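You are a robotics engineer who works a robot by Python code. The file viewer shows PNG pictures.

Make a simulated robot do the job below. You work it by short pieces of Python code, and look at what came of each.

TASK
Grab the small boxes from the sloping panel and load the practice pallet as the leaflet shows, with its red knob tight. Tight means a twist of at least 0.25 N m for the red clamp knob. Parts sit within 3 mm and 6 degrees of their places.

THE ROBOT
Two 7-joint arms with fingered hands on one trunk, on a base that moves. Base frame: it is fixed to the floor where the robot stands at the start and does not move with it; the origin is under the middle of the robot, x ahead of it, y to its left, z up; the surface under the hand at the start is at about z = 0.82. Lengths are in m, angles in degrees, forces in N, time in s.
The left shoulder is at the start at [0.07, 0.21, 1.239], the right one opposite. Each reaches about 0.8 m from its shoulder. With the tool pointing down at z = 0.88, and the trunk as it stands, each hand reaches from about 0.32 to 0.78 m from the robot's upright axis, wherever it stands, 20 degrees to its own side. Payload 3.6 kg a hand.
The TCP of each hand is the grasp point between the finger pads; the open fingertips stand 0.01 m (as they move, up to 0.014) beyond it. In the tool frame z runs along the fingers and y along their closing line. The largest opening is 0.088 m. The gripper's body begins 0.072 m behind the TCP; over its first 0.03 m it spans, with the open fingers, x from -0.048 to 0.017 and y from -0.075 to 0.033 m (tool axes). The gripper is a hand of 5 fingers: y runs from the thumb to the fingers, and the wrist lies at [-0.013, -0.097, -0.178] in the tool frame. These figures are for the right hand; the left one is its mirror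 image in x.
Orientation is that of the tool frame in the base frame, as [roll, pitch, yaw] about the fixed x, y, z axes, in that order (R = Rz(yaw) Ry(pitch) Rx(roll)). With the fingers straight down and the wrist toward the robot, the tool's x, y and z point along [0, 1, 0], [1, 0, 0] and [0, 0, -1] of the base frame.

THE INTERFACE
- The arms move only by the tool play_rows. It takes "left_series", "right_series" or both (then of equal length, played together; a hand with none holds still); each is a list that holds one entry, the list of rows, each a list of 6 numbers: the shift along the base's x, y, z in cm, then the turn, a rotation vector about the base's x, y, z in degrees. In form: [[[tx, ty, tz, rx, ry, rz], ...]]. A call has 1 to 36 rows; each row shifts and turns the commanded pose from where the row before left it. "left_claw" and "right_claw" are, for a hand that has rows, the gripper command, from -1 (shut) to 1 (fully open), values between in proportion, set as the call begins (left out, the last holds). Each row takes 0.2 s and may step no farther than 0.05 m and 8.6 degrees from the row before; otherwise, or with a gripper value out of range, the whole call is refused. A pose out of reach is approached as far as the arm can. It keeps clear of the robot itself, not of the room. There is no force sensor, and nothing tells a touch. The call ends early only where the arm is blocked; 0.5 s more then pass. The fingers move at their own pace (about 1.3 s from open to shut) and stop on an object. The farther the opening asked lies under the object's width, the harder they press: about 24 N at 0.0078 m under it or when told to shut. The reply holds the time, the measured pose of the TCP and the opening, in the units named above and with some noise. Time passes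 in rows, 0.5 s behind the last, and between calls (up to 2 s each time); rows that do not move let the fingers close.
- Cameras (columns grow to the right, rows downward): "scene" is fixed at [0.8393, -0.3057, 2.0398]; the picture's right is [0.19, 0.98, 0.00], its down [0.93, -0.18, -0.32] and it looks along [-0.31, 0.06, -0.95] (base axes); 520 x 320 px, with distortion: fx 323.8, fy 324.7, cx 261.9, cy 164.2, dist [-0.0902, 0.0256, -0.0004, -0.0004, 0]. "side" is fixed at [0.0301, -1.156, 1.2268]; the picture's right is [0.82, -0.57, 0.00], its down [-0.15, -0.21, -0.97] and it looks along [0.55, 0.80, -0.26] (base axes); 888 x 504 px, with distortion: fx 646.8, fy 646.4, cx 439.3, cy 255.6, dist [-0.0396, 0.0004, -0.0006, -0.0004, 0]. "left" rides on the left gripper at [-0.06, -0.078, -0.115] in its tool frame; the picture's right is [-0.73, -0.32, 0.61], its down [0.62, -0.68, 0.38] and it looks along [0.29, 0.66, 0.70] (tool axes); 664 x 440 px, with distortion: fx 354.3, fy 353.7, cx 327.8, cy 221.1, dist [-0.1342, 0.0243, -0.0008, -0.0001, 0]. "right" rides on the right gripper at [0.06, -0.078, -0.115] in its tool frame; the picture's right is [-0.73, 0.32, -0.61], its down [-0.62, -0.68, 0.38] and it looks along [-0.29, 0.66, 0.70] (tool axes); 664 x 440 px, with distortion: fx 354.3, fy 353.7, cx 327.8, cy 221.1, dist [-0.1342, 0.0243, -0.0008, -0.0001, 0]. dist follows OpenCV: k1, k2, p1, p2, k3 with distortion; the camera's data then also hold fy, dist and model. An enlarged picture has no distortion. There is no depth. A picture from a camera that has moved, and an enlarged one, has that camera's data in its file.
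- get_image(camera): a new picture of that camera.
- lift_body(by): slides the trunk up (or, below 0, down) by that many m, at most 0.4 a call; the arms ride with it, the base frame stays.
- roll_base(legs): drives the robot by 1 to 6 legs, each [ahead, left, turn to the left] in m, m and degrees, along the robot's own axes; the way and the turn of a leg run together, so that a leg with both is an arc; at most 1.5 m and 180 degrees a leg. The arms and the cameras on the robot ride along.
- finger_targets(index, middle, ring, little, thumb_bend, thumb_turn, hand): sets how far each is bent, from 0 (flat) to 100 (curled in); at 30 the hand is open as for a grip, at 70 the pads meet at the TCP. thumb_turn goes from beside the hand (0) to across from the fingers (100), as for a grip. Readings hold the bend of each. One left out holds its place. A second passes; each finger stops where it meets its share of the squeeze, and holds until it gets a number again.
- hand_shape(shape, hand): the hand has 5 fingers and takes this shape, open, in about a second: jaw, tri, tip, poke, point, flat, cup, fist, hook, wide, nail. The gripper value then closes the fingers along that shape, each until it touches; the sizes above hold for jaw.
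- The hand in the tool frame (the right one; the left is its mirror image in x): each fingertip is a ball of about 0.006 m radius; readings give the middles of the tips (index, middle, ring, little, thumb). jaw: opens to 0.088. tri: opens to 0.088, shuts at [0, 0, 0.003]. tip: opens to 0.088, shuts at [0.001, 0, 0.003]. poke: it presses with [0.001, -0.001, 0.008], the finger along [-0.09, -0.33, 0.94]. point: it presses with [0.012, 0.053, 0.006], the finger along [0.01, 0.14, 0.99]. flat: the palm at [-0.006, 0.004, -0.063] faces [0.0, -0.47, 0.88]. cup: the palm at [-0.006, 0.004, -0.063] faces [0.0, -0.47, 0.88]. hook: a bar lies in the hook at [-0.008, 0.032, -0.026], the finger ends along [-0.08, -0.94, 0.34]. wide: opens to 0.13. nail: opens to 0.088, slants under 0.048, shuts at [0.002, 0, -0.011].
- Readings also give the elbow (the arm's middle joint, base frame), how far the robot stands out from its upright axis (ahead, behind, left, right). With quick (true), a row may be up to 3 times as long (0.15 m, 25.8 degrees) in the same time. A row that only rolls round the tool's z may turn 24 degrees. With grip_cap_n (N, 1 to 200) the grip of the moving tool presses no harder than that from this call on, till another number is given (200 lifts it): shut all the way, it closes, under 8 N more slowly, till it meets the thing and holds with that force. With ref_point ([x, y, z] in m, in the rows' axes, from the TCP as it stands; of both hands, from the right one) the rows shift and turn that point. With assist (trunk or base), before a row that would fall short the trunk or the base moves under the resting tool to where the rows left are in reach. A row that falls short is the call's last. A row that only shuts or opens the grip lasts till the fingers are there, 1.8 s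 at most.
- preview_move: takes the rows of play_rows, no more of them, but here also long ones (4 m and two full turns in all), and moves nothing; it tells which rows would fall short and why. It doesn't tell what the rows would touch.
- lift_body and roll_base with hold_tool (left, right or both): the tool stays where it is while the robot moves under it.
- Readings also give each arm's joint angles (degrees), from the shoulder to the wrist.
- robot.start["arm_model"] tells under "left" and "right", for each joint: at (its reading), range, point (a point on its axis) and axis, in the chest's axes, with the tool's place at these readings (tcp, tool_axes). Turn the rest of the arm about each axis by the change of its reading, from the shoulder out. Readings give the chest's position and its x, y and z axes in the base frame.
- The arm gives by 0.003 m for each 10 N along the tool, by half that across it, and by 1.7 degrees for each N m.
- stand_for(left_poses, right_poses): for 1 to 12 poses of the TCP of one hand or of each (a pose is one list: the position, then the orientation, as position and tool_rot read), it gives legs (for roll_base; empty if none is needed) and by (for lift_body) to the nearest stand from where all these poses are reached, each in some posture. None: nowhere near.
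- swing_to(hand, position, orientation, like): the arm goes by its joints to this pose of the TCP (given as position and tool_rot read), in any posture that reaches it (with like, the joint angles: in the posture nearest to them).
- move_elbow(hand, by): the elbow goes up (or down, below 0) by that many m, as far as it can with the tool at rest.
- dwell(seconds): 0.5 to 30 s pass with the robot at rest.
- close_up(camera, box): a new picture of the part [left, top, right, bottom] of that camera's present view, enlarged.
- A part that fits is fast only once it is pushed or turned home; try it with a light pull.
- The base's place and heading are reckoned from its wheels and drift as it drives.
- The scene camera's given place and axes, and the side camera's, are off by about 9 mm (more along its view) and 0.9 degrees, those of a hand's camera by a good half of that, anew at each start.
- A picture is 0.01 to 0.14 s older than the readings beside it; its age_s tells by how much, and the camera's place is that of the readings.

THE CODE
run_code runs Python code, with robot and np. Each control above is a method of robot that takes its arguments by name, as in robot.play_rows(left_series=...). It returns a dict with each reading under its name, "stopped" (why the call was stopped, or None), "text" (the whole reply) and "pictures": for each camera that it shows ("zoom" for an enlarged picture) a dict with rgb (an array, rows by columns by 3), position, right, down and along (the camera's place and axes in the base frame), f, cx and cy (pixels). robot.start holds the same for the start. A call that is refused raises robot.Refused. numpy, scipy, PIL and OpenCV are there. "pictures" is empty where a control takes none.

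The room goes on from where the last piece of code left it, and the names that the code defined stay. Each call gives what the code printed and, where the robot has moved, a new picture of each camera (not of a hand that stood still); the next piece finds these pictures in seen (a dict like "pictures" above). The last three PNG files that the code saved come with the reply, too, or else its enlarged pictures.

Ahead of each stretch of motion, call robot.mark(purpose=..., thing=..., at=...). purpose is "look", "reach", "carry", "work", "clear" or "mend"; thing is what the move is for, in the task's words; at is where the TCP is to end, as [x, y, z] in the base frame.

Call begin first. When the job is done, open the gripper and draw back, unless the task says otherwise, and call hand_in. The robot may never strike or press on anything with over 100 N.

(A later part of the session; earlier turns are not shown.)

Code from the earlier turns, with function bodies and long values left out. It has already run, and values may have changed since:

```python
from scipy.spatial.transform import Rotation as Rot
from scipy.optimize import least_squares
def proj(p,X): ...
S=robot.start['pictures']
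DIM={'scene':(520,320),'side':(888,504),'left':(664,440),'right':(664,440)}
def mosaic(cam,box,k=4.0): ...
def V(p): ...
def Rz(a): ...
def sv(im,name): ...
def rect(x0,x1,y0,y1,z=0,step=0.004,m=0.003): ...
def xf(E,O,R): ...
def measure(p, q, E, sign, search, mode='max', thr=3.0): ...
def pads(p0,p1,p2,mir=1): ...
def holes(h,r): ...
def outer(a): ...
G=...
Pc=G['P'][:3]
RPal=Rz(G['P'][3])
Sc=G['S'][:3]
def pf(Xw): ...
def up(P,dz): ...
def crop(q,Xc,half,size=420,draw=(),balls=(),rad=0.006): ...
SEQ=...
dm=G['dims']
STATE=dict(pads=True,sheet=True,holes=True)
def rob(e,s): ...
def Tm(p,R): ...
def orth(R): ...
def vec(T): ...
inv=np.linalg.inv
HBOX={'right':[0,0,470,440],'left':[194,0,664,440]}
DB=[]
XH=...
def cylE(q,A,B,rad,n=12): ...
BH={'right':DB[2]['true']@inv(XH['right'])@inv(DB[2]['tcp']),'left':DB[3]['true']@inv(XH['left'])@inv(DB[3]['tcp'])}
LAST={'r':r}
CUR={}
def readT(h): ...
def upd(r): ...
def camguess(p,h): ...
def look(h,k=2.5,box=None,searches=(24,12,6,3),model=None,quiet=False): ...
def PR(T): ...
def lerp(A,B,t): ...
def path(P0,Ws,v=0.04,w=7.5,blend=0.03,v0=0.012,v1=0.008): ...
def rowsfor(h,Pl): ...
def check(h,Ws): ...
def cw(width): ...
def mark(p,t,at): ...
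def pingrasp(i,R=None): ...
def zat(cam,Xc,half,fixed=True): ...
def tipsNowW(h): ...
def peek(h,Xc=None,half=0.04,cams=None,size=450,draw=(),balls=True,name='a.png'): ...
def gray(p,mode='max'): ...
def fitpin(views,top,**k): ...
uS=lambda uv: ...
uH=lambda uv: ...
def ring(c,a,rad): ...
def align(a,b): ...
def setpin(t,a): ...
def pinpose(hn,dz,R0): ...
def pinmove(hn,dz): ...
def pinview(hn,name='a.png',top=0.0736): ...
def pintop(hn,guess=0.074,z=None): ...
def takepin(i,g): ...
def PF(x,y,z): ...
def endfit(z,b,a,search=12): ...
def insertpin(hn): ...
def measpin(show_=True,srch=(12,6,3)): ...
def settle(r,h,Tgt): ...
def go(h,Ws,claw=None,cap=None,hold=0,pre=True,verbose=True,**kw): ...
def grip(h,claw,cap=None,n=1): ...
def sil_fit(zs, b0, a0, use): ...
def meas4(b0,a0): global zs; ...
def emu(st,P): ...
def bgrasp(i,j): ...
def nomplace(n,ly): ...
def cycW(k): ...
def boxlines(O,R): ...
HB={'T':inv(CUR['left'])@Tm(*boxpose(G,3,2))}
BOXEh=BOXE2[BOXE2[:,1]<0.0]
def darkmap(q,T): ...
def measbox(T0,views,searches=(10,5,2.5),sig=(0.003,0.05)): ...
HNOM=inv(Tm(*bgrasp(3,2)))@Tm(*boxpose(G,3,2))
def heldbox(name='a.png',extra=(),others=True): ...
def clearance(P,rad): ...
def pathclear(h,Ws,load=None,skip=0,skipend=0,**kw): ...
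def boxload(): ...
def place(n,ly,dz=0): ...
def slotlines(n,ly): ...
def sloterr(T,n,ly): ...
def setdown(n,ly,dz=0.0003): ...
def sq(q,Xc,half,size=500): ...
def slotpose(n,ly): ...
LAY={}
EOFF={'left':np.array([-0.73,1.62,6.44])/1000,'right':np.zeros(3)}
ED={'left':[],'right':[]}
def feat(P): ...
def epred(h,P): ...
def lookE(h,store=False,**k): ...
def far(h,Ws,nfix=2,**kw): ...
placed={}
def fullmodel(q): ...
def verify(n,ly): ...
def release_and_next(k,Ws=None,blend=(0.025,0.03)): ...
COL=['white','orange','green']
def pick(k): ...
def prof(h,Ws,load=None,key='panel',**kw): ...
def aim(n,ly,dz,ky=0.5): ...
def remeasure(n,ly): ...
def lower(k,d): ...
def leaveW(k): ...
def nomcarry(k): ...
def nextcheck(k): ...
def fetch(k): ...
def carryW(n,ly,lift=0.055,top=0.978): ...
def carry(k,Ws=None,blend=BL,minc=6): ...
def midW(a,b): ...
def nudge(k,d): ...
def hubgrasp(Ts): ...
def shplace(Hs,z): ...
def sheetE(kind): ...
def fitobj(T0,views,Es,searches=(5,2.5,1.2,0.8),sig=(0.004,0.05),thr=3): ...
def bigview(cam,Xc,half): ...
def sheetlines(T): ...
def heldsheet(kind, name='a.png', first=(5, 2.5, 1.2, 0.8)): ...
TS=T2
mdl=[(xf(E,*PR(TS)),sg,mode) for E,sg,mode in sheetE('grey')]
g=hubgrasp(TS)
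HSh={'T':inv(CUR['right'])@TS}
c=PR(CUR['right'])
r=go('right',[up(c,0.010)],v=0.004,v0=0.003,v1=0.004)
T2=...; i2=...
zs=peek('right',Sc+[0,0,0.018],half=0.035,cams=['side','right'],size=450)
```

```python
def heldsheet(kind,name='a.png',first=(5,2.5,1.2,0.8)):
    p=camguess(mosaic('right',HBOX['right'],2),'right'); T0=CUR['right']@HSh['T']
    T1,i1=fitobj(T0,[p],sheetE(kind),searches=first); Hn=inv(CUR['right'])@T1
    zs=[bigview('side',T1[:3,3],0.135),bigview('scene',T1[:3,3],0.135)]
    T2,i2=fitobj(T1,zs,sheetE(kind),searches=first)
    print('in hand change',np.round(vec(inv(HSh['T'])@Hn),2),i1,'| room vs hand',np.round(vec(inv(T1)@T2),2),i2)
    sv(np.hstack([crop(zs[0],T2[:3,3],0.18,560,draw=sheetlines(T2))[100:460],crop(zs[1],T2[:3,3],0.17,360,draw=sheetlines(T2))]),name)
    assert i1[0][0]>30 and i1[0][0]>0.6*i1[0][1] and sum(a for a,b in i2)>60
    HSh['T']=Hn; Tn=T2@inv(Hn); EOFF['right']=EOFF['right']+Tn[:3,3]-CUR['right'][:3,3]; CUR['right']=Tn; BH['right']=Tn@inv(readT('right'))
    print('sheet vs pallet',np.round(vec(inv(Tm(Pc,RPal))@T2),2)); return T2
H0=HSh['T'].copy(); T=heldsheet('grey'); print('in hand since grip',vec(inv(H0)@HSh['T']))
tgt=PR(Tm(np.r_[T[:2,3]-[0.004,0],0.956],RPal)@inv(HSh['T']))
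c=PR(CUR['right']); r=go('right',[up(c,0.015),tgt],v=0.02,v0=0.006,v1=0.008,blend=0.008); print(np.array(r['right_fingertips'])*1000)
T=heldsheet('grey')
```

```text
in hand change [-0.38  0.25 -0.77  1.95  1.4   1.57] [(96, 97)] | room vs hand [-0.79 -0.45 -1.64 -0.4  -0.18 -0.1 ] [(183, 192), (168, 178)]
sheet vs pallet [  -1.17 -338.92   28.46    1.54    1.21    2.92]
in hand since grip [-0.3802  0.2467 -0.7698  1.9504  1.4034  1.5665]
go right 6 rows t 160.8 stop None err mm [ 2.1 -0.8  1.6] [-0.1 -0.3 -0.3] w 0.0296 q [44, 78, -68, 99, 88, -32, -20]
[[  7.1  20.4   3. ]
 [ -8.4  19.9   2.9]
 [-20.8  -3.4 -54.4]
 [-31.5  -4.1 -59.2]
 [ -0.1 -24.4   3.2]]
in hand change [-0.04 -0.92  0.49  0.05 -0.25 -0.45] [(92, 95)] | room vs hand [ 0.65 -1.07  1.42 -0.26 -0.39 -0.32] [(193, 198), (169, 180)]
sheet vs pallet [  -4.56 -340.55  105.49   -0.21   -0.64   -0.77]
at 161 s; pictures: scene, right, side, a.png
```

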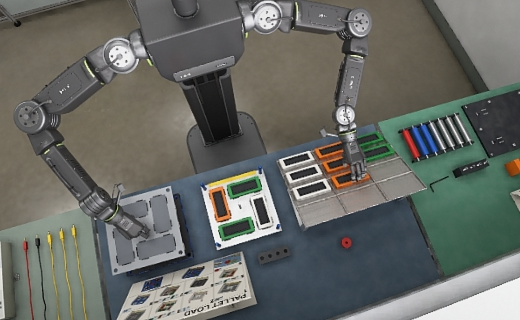

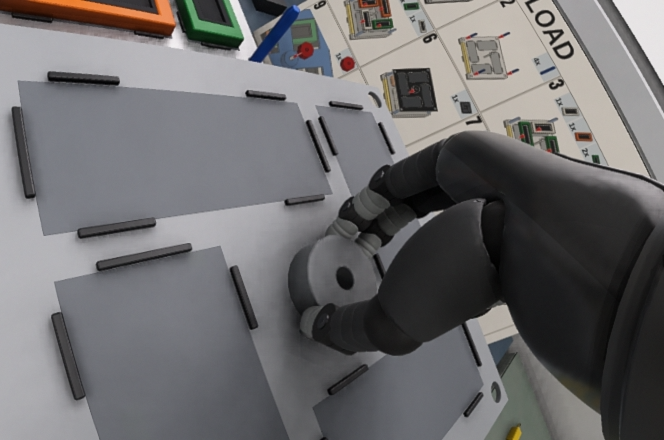

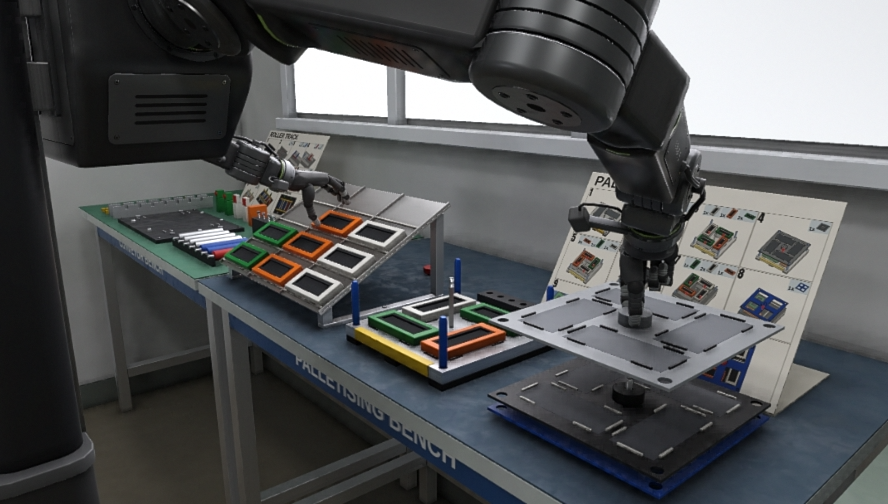

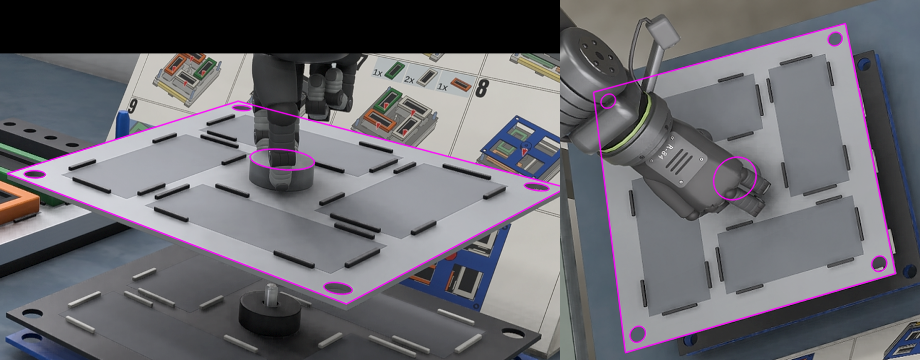

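```python
def shaim(z,off=(0,0)): return PR(Tm(PF(off[0],off[1],z),RPal)@inv(HSh['T']))
r=go('right',[shaim(0.105,(0,-0.01)),shaim(0.095)],v=0.035,v0=0.007,v1=0.005,blend=0.02); print(np.array(r['right_fingertips'])*1000)
T=heldsheet('grey'); ED['right'].append((feat(PR(CUR['right'])),EOFF['right'].copy()))
```

```text
go right 15 rows t 165.3 stop None err mm [-1.7  0.6 -3.8] [0.2 0.1 0.2] w 0.0283 q [50, 32, -73, 104, 34, -61, 36]
[[  8.4  19.2   3.8]
 [ -7.   21.2   2.7]
 [-20.8  -3.4 -54.4]
 [-31.5  -4.1 -59.2]
 [ -1.  -22.1   2.9]]
in hand change [ 0.36 -0.61 -0.3  -2.57 -1.06  2.51] [(99, 99)] | room vs hand [ 2.36 -1.35 -0.01  2.12  1.27 -0.01] [(163, 181), (163, 179)]
sheet vs pallet [ 2.78 -1.86 94.79 -0.48  0.25  2.49]
at 165 s; pictures: scene, right, side, a.png
```

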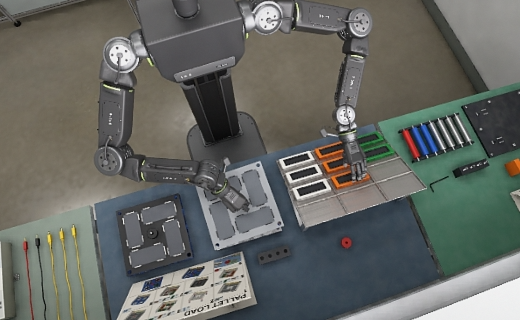

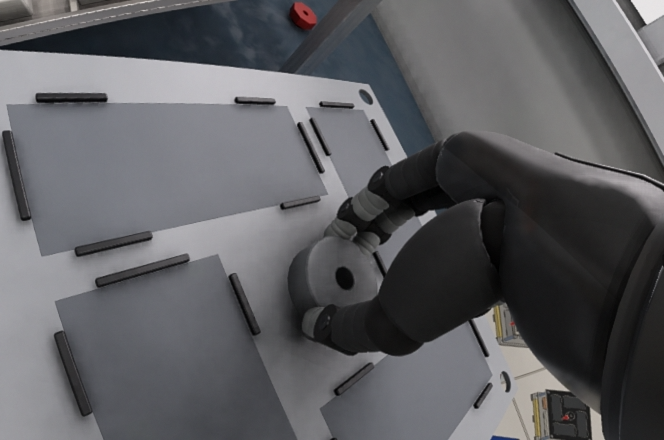

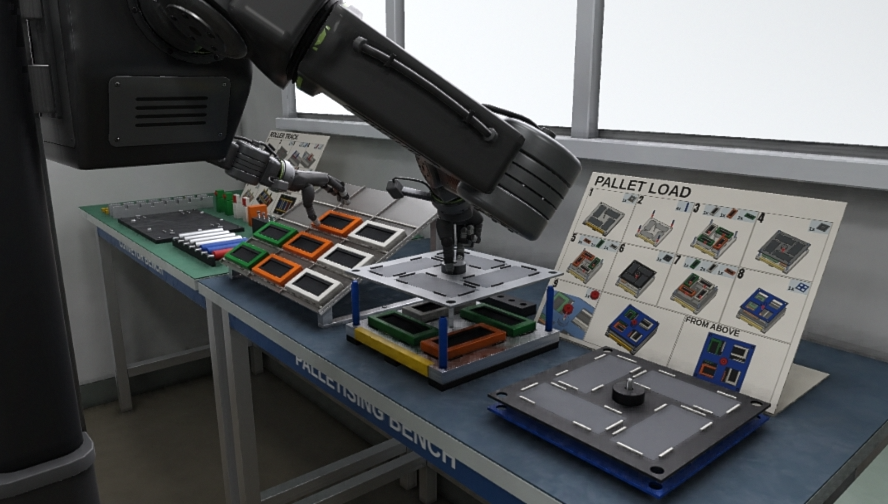

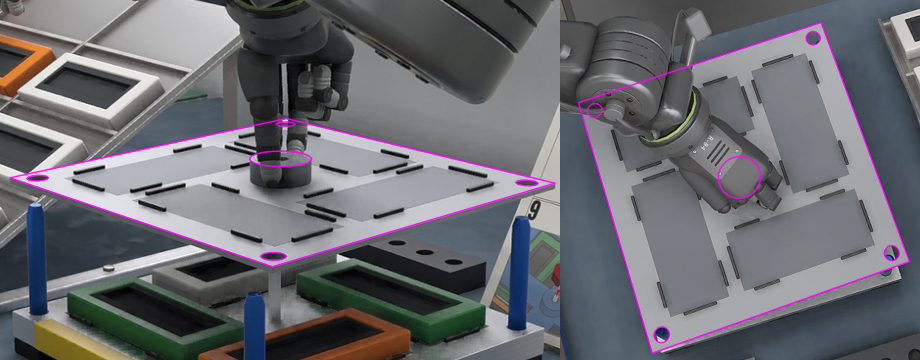

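```python
CUR['right']=Tm(CUR['right'][:3,3],(BH0r:=DB[-1]['true']@inv(XH['right'])@inv(DB[-1]['tcp']))[:3,:3]@readT('right')[:3,:3]); print(DB[-1]['h'])
ED['right'].pop()
print(robot.get_image(camera='right')['text'],[robot.get_image(camera=c_)['pictures'][c_]['age_s'] for c_ in('right','side','scene')])
T=heldsheet('grey')
```

```text
right
taken [0.02, 0.115, 0.119]
in hand change [-0. -0.  0. -0.  0. -0.] [(99, 99)] | room vs hand [-0.18  0.29 -0.05  1.32  0.9  -0.36] [(164, 182), (163, 179)]
sheet vs pallet [ 2.8  -1.85 94.78 -0.48  0.25  2.5 ]
at 165 s; pictures: a.png
```

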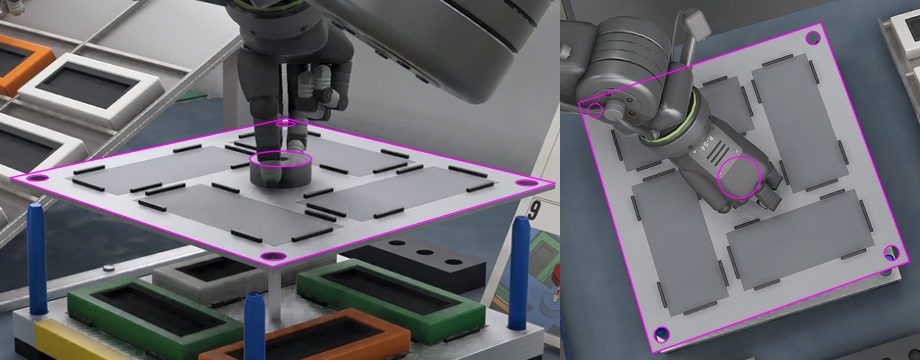

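```python
r=robot.dwell(seconds=1.0); LAST['r']=r; print(r['time'],r['right_position'],r['right_tool_rot'],np.array(r['right_fingertips'])[[0,1,4]]*1000)
Rread=lambda:BH0r[:3,:3]@readT('right')[:3,:3]
CUR['right']=Tm(CUR['right'][:3,3],Rread())
T=heldsheet('grey'); print('in hand since grip',vec(inv(H0)@HSh['T']))
```

```text
166.3 [0.609, -0.3385, 0.9583] [-179.7, 1.2, 133.1] [[  7.2  19.3   2.7]
 [ -7.   21.2   2.7]
 [  0.7 -23.2   1.2]]
in hand change [-0.09  0.33  0.2   1.85  0.96 -1.66] [(98, 99)] | room vs hand [-0.61 -0.28 -0.2   0.39  0.23 -0.53] [(170, 189), (160, 181)]
sheet vs pallet [ 2.28 -2.08 94.84  0.39  0.62  0.67]
in hand since grip [-0.1295 -0.9528 -0.4406  1.2758  1.0357  1.9567]
at 166 s; pictures: scene, side, a.png
```

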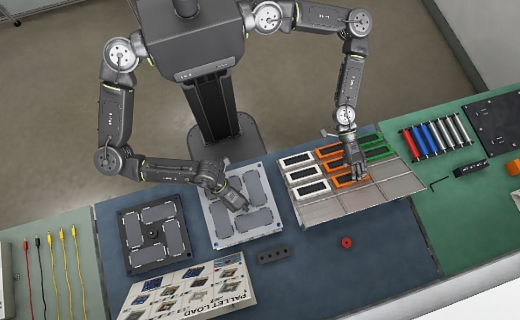

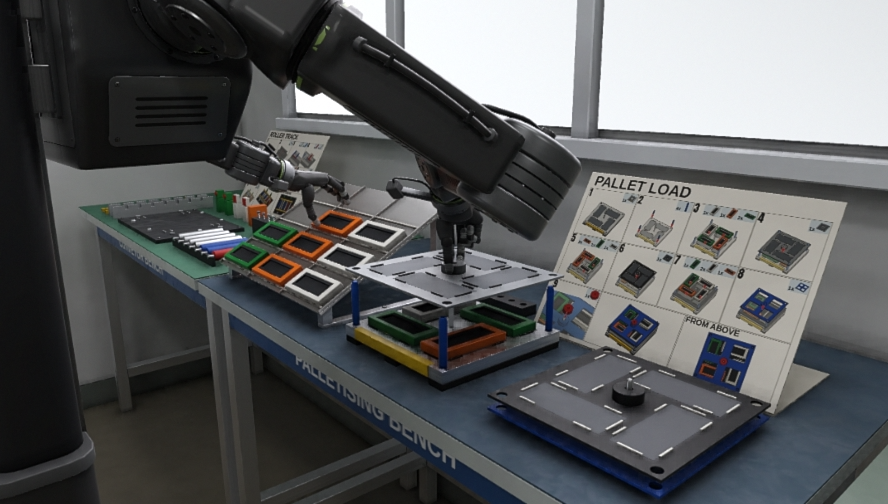

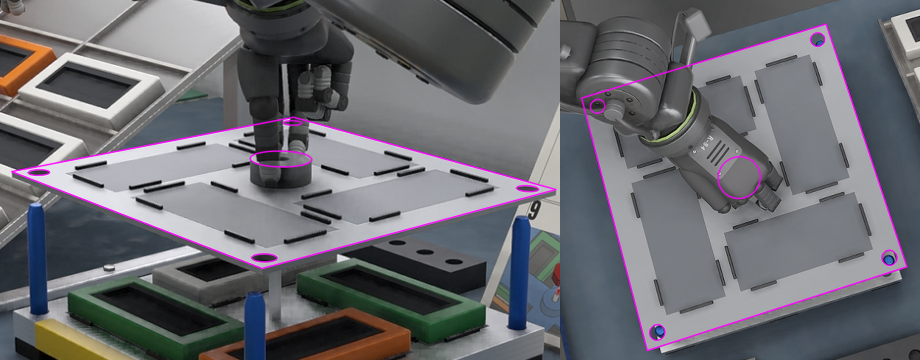

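```python
r=go('right',[shaim(0.0915),shaim(0.0825)],v=0.003,v0=0.0015,v1=0.0015,w=0.5,blend=0.001,hold=1)
T=heldsheet('grey')
```

```text
go right 7 rows t 168.0 stop None err mm [ 0.8  0.7 -0.7] [-0.3 -0.   0.2] w 0.0293 q [48, 31, -74, 103, 32, -61, 37]
in hand change [-0.27  0.1  -0.12 -0.02 -0.1  -0.67] [(97, 98)] | room vs hand [ 0.55  0.76  0.24 -0.12  0.07  0.37] [(172, 188), (149, 174)]
sheet vs pallet [ 0.28  0.85 82.62 -0.14 -0.03 -0.3 ]
at 168 s; pictures: scene, right, side, a.png
```

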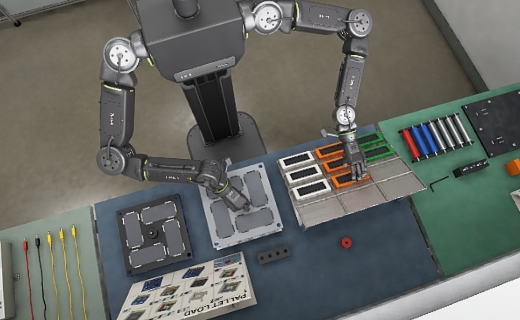

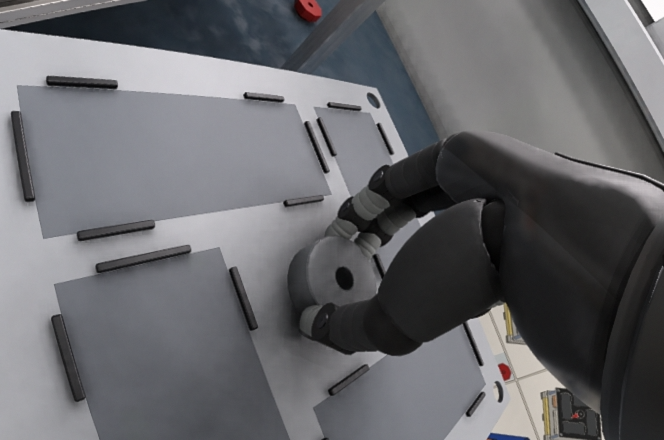

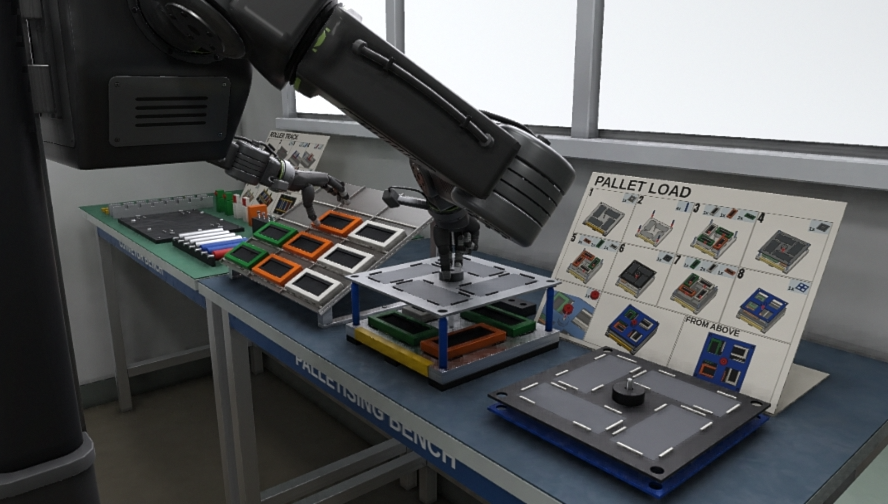

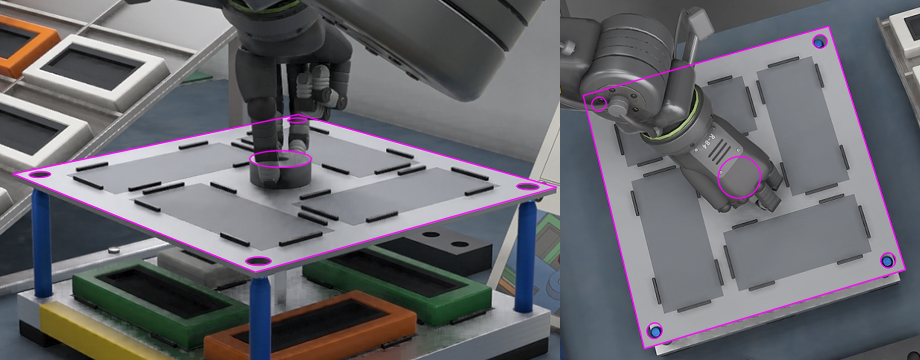

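```python
r=go('right',[shaim(0.080),shaim(0.062)],v=0.005,v0=0.002,v1=0.003,w=0.5,blend=0.001)
T=heldsheet('grey')
```

```text
go right 6 rows t 169.8 stop None err mm [-1.2 -0.4 -0.7] [-0.2 -0.1 -0.4] w 0.03 q [47, 31, -75, 100, 30, -58, 37]
in hand change [ 0.2  -0.23 -0.    0.37 -0.16  0.82] [(93, 96)] | room vs hand [-0.49 -0.12 -0.42 -0.63 -0.16 -0.25] [(165, 186), (136, 170)]
sheet vs pallet [-0.29 -0.36 61.57 -0.25 -0.32  0.57]
at 170 s; pictures: scene, right, side, a.png
```

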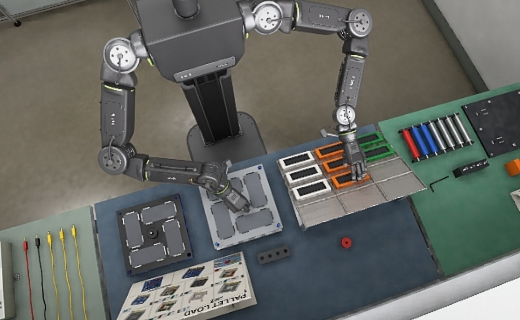

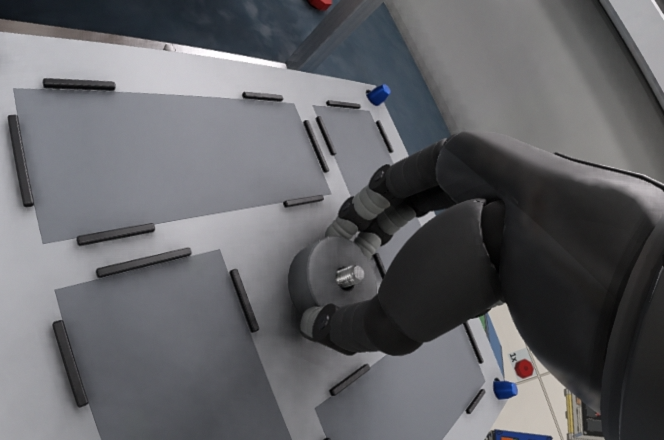

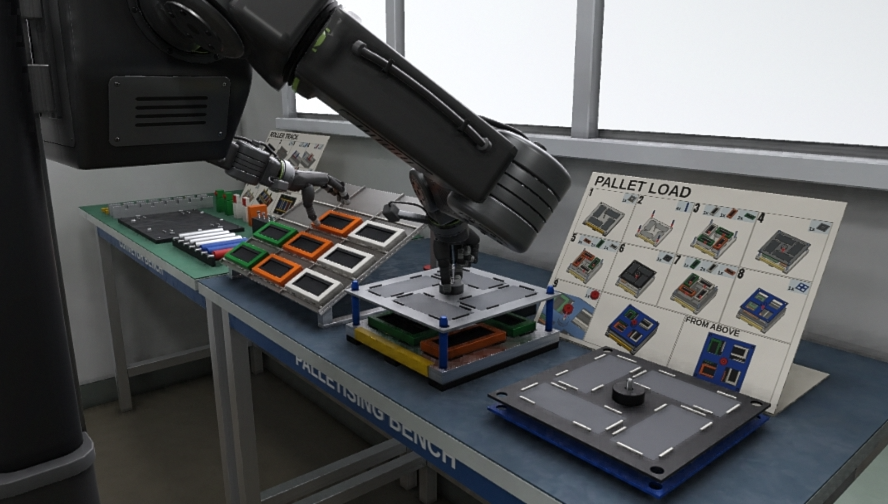

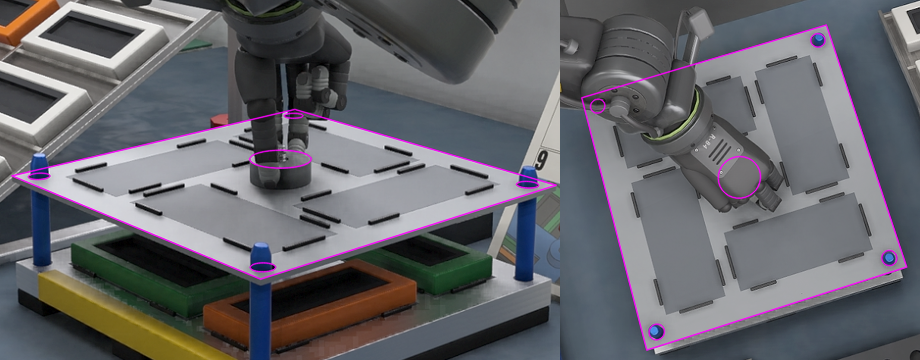

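```python
r=go('right',[shaim(0.0172)],v=0.009,v0=0.004,v1=0.003,w=0.5); print(r['right_elbow'])
T=heldsheet('grey')
```

```text
go right 7 rows t 171.6 stop None err mm [1.4 0.  3.1] [ 0.1 -0.3  0.2] w 0.0298 q [44, 29, -76, 94, 26, -52, 37]
[0.421, -0.6724, 1.1154]
in hand change [-0.08 -0.24  0.3  -0.26  0.33  0.12] [(93, 95)] | room vs hand [ 0.54 -0.56  1.4   0.28 -0.37  0.07] [(158, 171), (136, 173)]
sheet vs pallet [ 0.47 -0.79 18.9   0.03 -0.03  0.19]
at 172 s; pictures: scene, right, side, a.png
```

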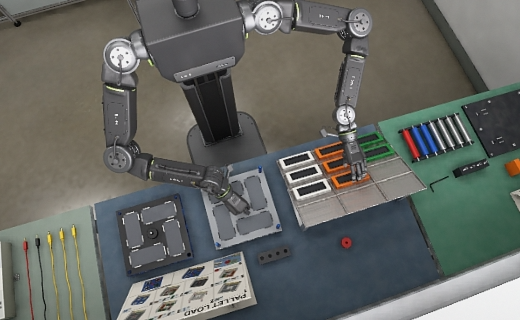

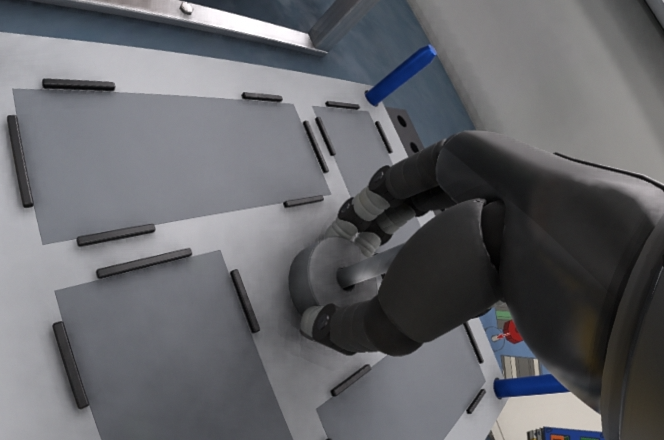

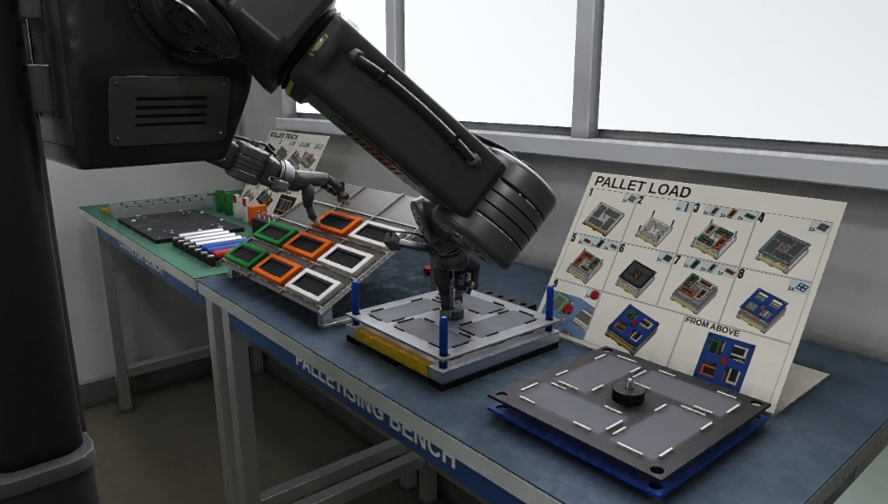

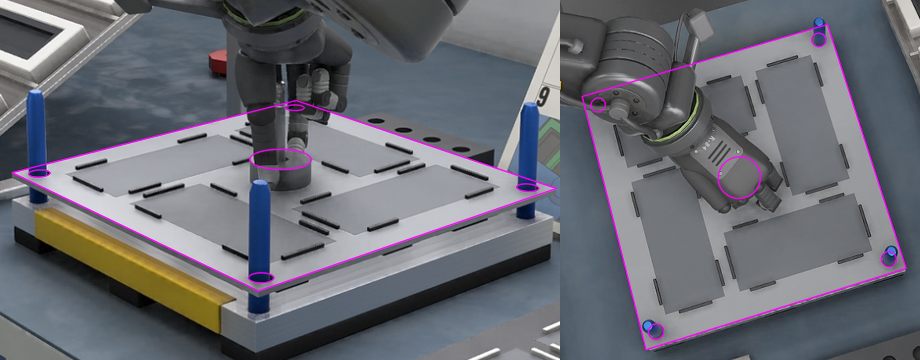

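```python
TB0=Tm(Sc-[0,0,0.018],Rz(G['S'][3])); zs=[bigview('side',TB0[:3,3],0.135),bigview('scene',TB0[:3,3],0.135)]
TB,ib=fitobj(TB0,zs,sheetE('black')); print('black',vec(inv(TB0)@TB),ib)
c=PR(CUR['right']); mark('clear','grey sheet',c[0]+[0,0,0.085])
r=grip('right',cw(0.054))
g=hubgrasp(TB); mark('reach','black sheet',up(g,0.025)[0])
Ws=[(np.r_[c[0][:2],0.965],c[1]),(np.r_[g[0][:2],0.955],g[1]),up(g,0.025)]
print(pathclear('right',Ws,skip=6,blend=[0.012,0.03]))
r=far('right',Ws,blend=[0.012,0.03],v=0.045)
z1=[bigview('side',Pc,0.135),bigview('scene',Pc,0.135)]
T1,i1=fitobj(T,z1,sheetE('grey')); print('grey laid',vec(inv(Tm(Pc,RPal))@T1),i1)
LAY[1]=(T1[:3,3].copy(),Rz(np.degrees(np.arctan2(T1[1,0],T1[0,0])))); placed.clear()
STATE['extra']=[(xf(E,*PR(T1)),sg,mode) for E,sg,mode in sheetE('grey')[:1]]+[(xf(outer(dm[5]),*PR(T1)),0,'max')]
sv(np.hstack([crop(z1[0],T1[:3,3],0.18,560)[100:460],crop(z1[1],T1[:3,3],0.17,360),crop(zs[1],TB[:3,3],0.17,360,draw=sheetlines(TB))]),'a.png')
```

```text
black [ 0.0174 -0.0131 -0.2305 -0.0111 -0.0186  0.0143] [(141, 201), (166, 206)]
grip right t 173.2 w 0.0537 tips [[7.5, 31.4, 2.8], [-7.8, 31.5, 3.8], [-20.5, -5.9, -47.7], [-30.3, -5.6, -53.4], [0.2, -34.5, 2.9]]
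{'panel': 169, 'stud': 25, 'pins': 64, 'leaf': 124}
go right 15 rows t 177.4 stop None err mm [-0.3  0.5 -1.8] [ 0.   0.2 -0.1] w 0.0538 q [40, 68, -70, 84, 99, -29, -39]
grey laid [ 0.4581 -0.6318 18.9269  0.0194 -0.0326  0.2084] [(168, 184), (169, 199)]
at 177 s; pictures: scene, right, side, a.png
```

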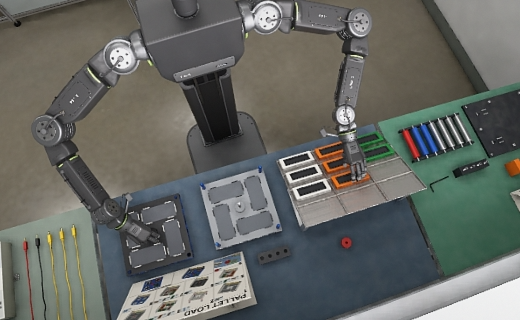

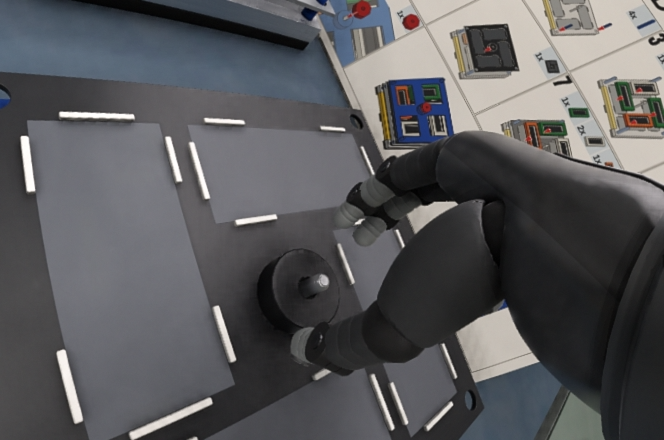

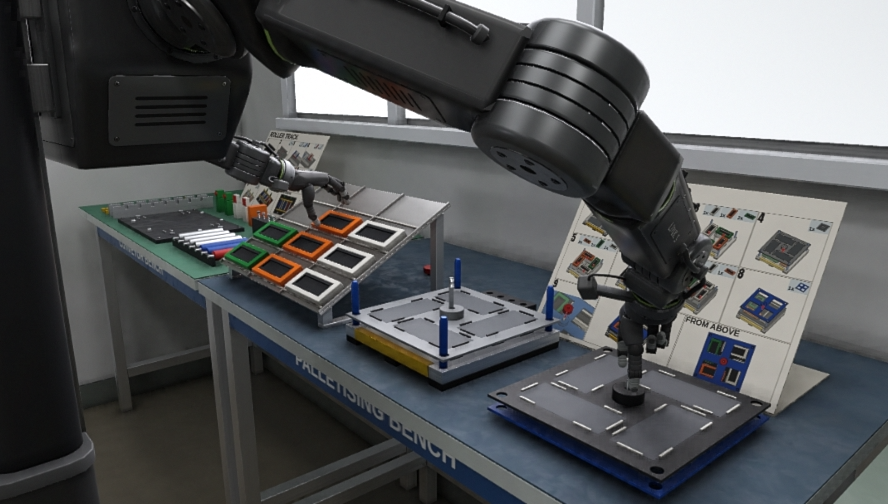

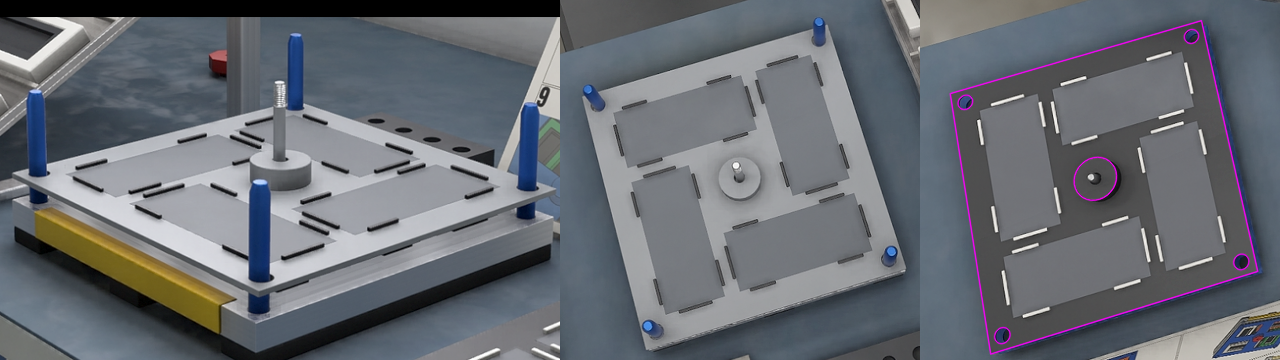

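```python
lookE('left',searches=(10,5,3))
t=check('left',nomcarry(4)); assert 'every row' in t,t
pick(4); d=carry(4)
def lower(k,d):
    _,n,ly=SEQ[k]
    for it in range(2):
        if it==0 or max(abs(d[0]),abs(d[1]))+abs(d[5])*0.9>1.9:
            go('left',[aim(n,ly,0.0040 if it==0 else 0.0034)],v=0.003,v0=0.003,v1=0.002,w=1,verbose=False); d=remeasure(n,ly)
    h=min(d[2]/1000-0.0003,0.0045)
    go('left',[aim(n,ly,h,0),aim(n,ly,-0.001,0)],v=0.003,v0=0.002,v1=0.002,blend=0.0005,w=1,verbose=False)
    d=remeasure(n,ly); ok=d[2]<0.8 and abs(d[3])<0.7 and max(abs(d[0]),abs(d[1]))<1.4
    print('SEATED' if ok else 'NOT SEATED'); return d,ok
```

```text
look left (65, 71) shift [ 0.37  0.3  -0.56 -0.01 -0.01 -0.02] sd [0.16 0.23 0.06]
go left 4 rows t 179.0 stop None err mm [0.7 1.8 0.8] [-0.1 -0.3  0.2] w 0.0655 q [30, 71, -63, 99, -23, -24, 102]
grip left t 180.5 w 0.0503 tips [[-4.5, 30.7, 3.8], [9.5, 31.8, 4.0], [22.5, 32.1, -0.4], [36.1, 28.1, -10.1], [0.1, -31.8, 2.8]]
{'panel': 17, 'stud': 26, 'pins': 13, 'leaf': 79}
go left 20 rows t 185.6 stop None err mm [ 0.4 -0.1  2.8] [ 0.2 -0.4 -0.1] w 0.0503 q [65, -2, -96, 42, 112, -46, -65]
look left (44, 54) shift [ 1.14 -1.92 -0.11  0.26 -0.2   0.01] sd [0.28 0.15 0.36]
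in hand vs nominal: handcam [-1.1 -0.  -0.4  0.7  0.9  0.6] [(49, 49)] all [-0.9 -0.1 -0.4 -0.1 -0.6  0.3] [(37, 49), (62, 67), (42, 65)]
box vs slot (across, along, up | rx ry rz) [ 2.67  0.9   7.47  0.16 -0.31  0.27]
at 186 s; pictures: scene, left, side, a.png
```

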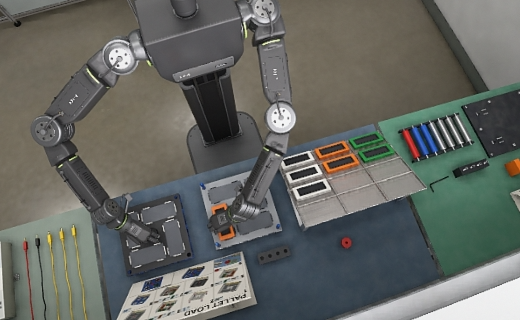

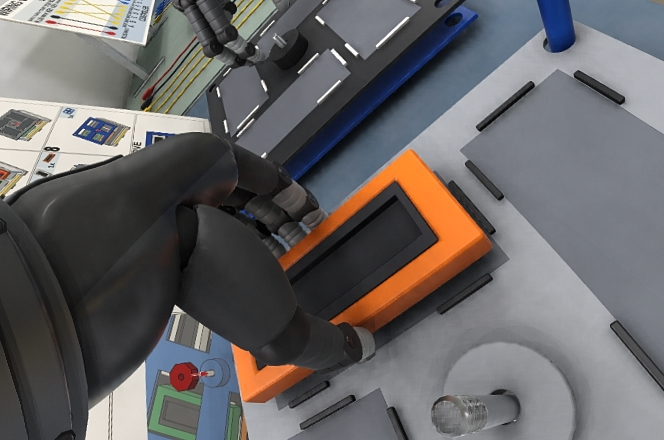

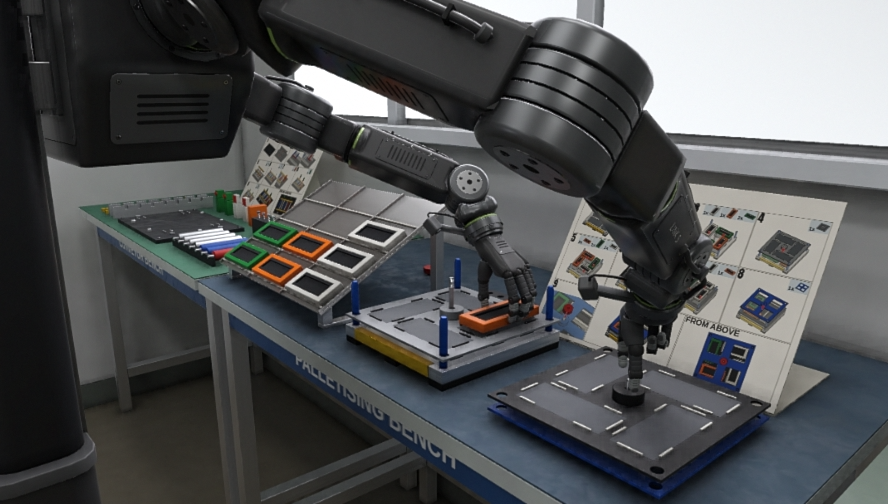

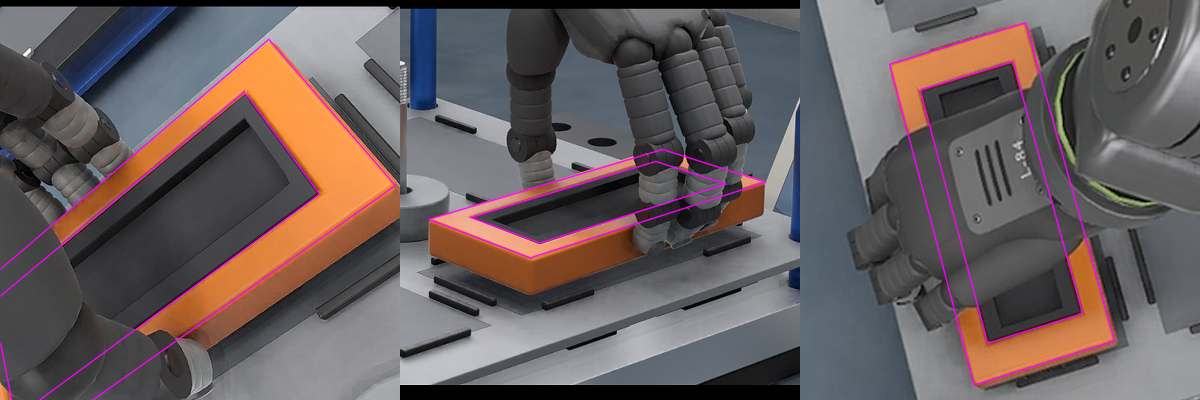

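```python
SEQ[4]=((2,1),'B',1); SEQ[6]=((1,2),'D',1)
for k_ in range(4,12): print(COL[SEQ[k_][0][1]],SEQ[k_][2]+1,np.round(pf(slotpose(*SEQ[k_][1:])[0])*1000))
c=PR(CUR['left']); s=place('B',1,0.008); mark('mend','orange box',place('B',1)[0])
Ws=[(np.r_[c[0][:2],0.972],c[1]),(np.r_[s[0][:2],0.972],s[1]),s]
cl=pathclear('left',Ws,boxload(),blend=(0.02,0.02)); print(cl); assert min(cl.values())>8
far('left',Ws,blend=(0.02,0.02),v=0.045)
q=lookE('left',store=True,searches=(20,10,5,3)); T=heldbox(); d=sloterr(T,'B',1)
```

```text
orange 2 [-35.  70.  33.]
white 2 [-70. -36.  33.]
green 2 [ 36. -72.  33.]
orange 2 [71. 35. 33.]
orange 3 [-71.  35.  50.]
green 3 [35. 71. 50.]
white 3 [ 71. -35.  50.]
white 3 [-35. -71.  50.]
{'panel': 60, 'stud': 15, 'pins': 10, 'leaf': 84}
go left 11 rows t 188.3 stop None err mm [ 1.2  1.7 -1.3] [-0.4 -0.   0.4] w 0.0503 q [66, 31, -101, 82, 104, -38, -56]
look left (67, 73) shift [ 3.82  0.34 -0.41 -0.25  0.04  0.36] sd [0.21 0.07 0.07]
in hand vs nominal: handcam [-0.8  0.1 -1.1  0.8  0.4  0.4] [(49, 49)] all [-1.1 -0.  -0.1  0.4 -1.   0. ] [(37, 49), (57, 60), (17, 73)]
box vs slot (across, along, up | rx ry rz) [-0.21  3.87  7.89  0.44 -0.74  0.14]
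at 188 s; pictures: scene, left, side, a.png
```

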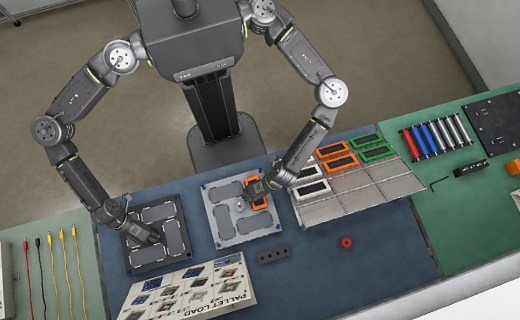

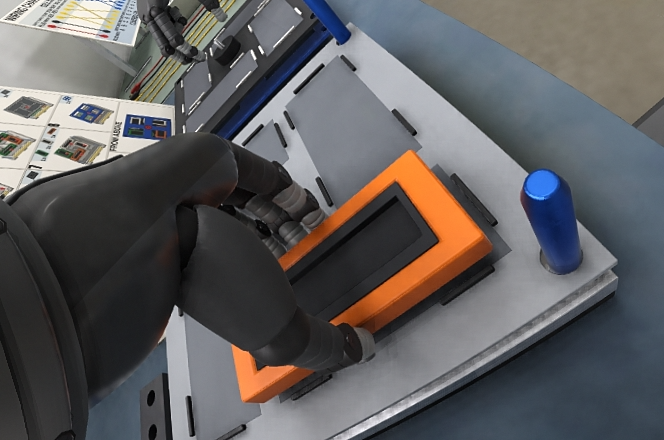

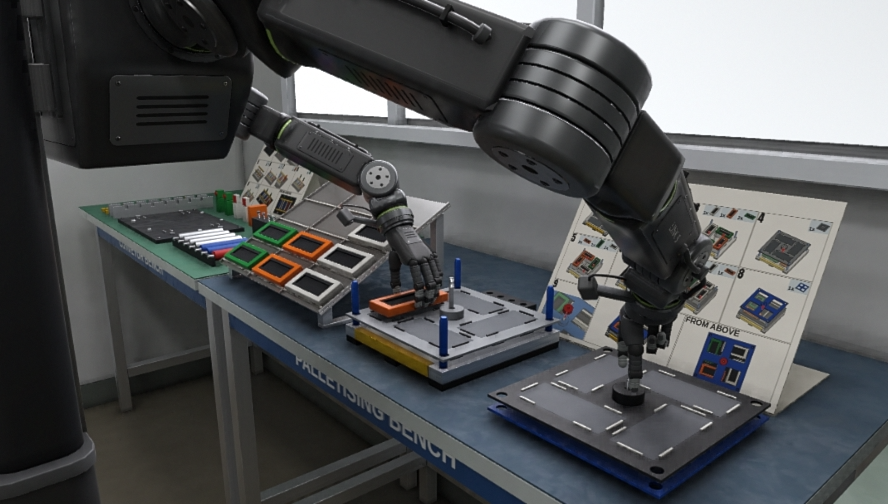

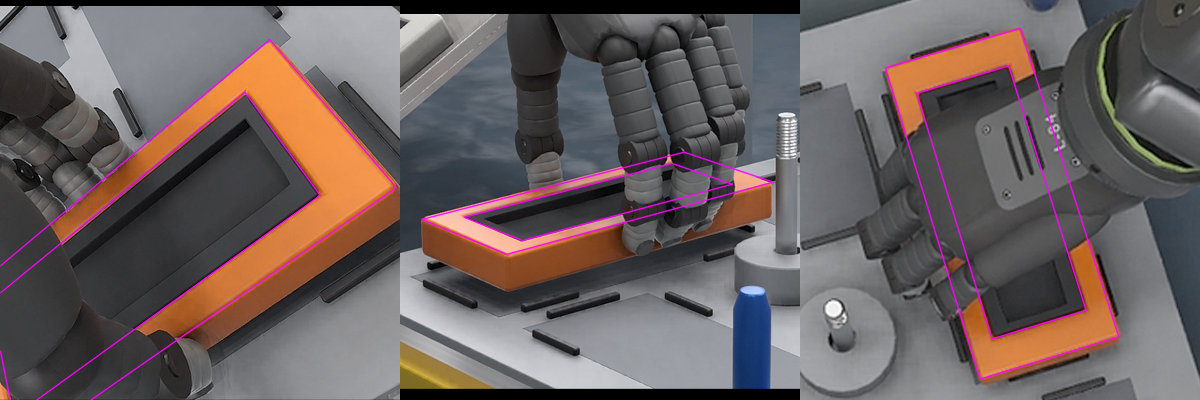

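```python
def heldbox(name='a.png',extra=(),others=True):
    T0=CUR['left']@HB['T']; z=zat('left',T0[:3,3]+T0[:3,:3]@[0,-0.025,0],0.046); z['E']=BOXEh
    zs=[z,zat('side',T0[:3,3],0.07),zat('scene',T0[:3,3],0.07)]
    T1,info1=measbox(T0,[z]); T,info=measbox(T1,zs,searches=(5,2.5))
    HB['T']=inv(CUR['left'])@T; print('in hand',np.round(vec(inv(HNOM)@HB['T']),1),info)
    sv(np.hstack([crop(zz,T[:3,3]+T[:3,:3]@[0,-0.025*(k==0),0],0.05 if k==0 else 0.075,300,draw=boxlines(*PR(T))[:2]) for k,zz in enumerate(zs)]),name)
    assert info[0][0]>25 and np.abs(vec(inv(T1)@T)[:3]).max()<2.5
    return T
mark('carry','orange box',place('B',1)[0])
d,ok=lower(4,d)
if ok: print(nextcheck(5)); d=fetch(5)
```

```text
in hand [-1.3  0.1 -0.2 -0.8 -1.   0.3] [(37, 49), (58, 62), (42, 72)]
box vs slot (across, along, up | rx ry rz) [ 0.25  0.54  3.93 -1.22 -0.21  0.08]
in hand [-1.1 -0.2 -0.3 -0.7 -1.6  0.6] [(37, 49), (57, 60), (41, 71)]
box vs slot (across, along, up | rx ry rz) [ 0.47  0.12 -0.09 -0.06 -0.99  0.35]
SEATED
every row is in reach
grip left t 192.1 w 0.0669 tips [[-5.5, 38.0, 3.6], [9.2, 39.0, 2.5], [22.9, 39.5, 0.9], [35.4, 38.8, -11.6], [0.4, -38.9, 3.2]]
{'panel': 18, 'stud': 14, 'pins': 53, 'leaf': 185}
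go left 19 rows t 197.2 stop None err mm [-0.4  0.4  0.2] [ 0.   0.3 -0. ] w 0.0669 q [38, 60, -72, 116, -14, -51, 88]
placed B 1 [(92, 100), (49, 100)] box vs slot (across, along, up | rx ry rz) [-0.05 -0.14 -0.27 -0.15 -1.15  0.41]
look left (55, 58) shift [ 2.42 -0.93  0.28 -0.08  0.36 -0.03] sd [0.11 0.12 0.08]
pre-grasp offset [ -1.1446   2.1817 -27.1534]
go left 4 rows t 198.4 stop None err mm [ 0.2  0.3 -1.5] [-0.1 -0.1 -0. ] w 0.0669 q [36, 58, -72, 110, -18, -48, 90]
grip left t 200.1 w 0.0494 tips [[-5.1, 31.1, 3.3], [9.0, 32.1, 4.6], [22.5, 31.1, 0.0], [35.7, 26.9, -9.8], [0.2, -30.7, 2.1]]
{'panel': 47, 'stud': 15, 'pins': 14, 'leaf': 194}
go left 15 rows t 204.3 stop None err mm [ 0.5  0.4 -2.4] [ 0.1 -0.1 -0. ] w 0.0486 q [76, 2, -123, 96, 31, -72, 117]
look left (77, 90) shift [ 4.64  1.02 -2.16  0.42 -0.16  0.02] sd [0.21 0.07 0.05]
in hand [-1.3 -0.7  1.  -1.5  0.5  0. ] [(49, 49), (58, 64), (39, 76)]
box vs slot (across, along, up | rx ry rz) [ 4.9  -0.18  6.88 -1.05  0.35  0.05]
at 204 s; pictures: scene, left, side, b.png, a.png
```

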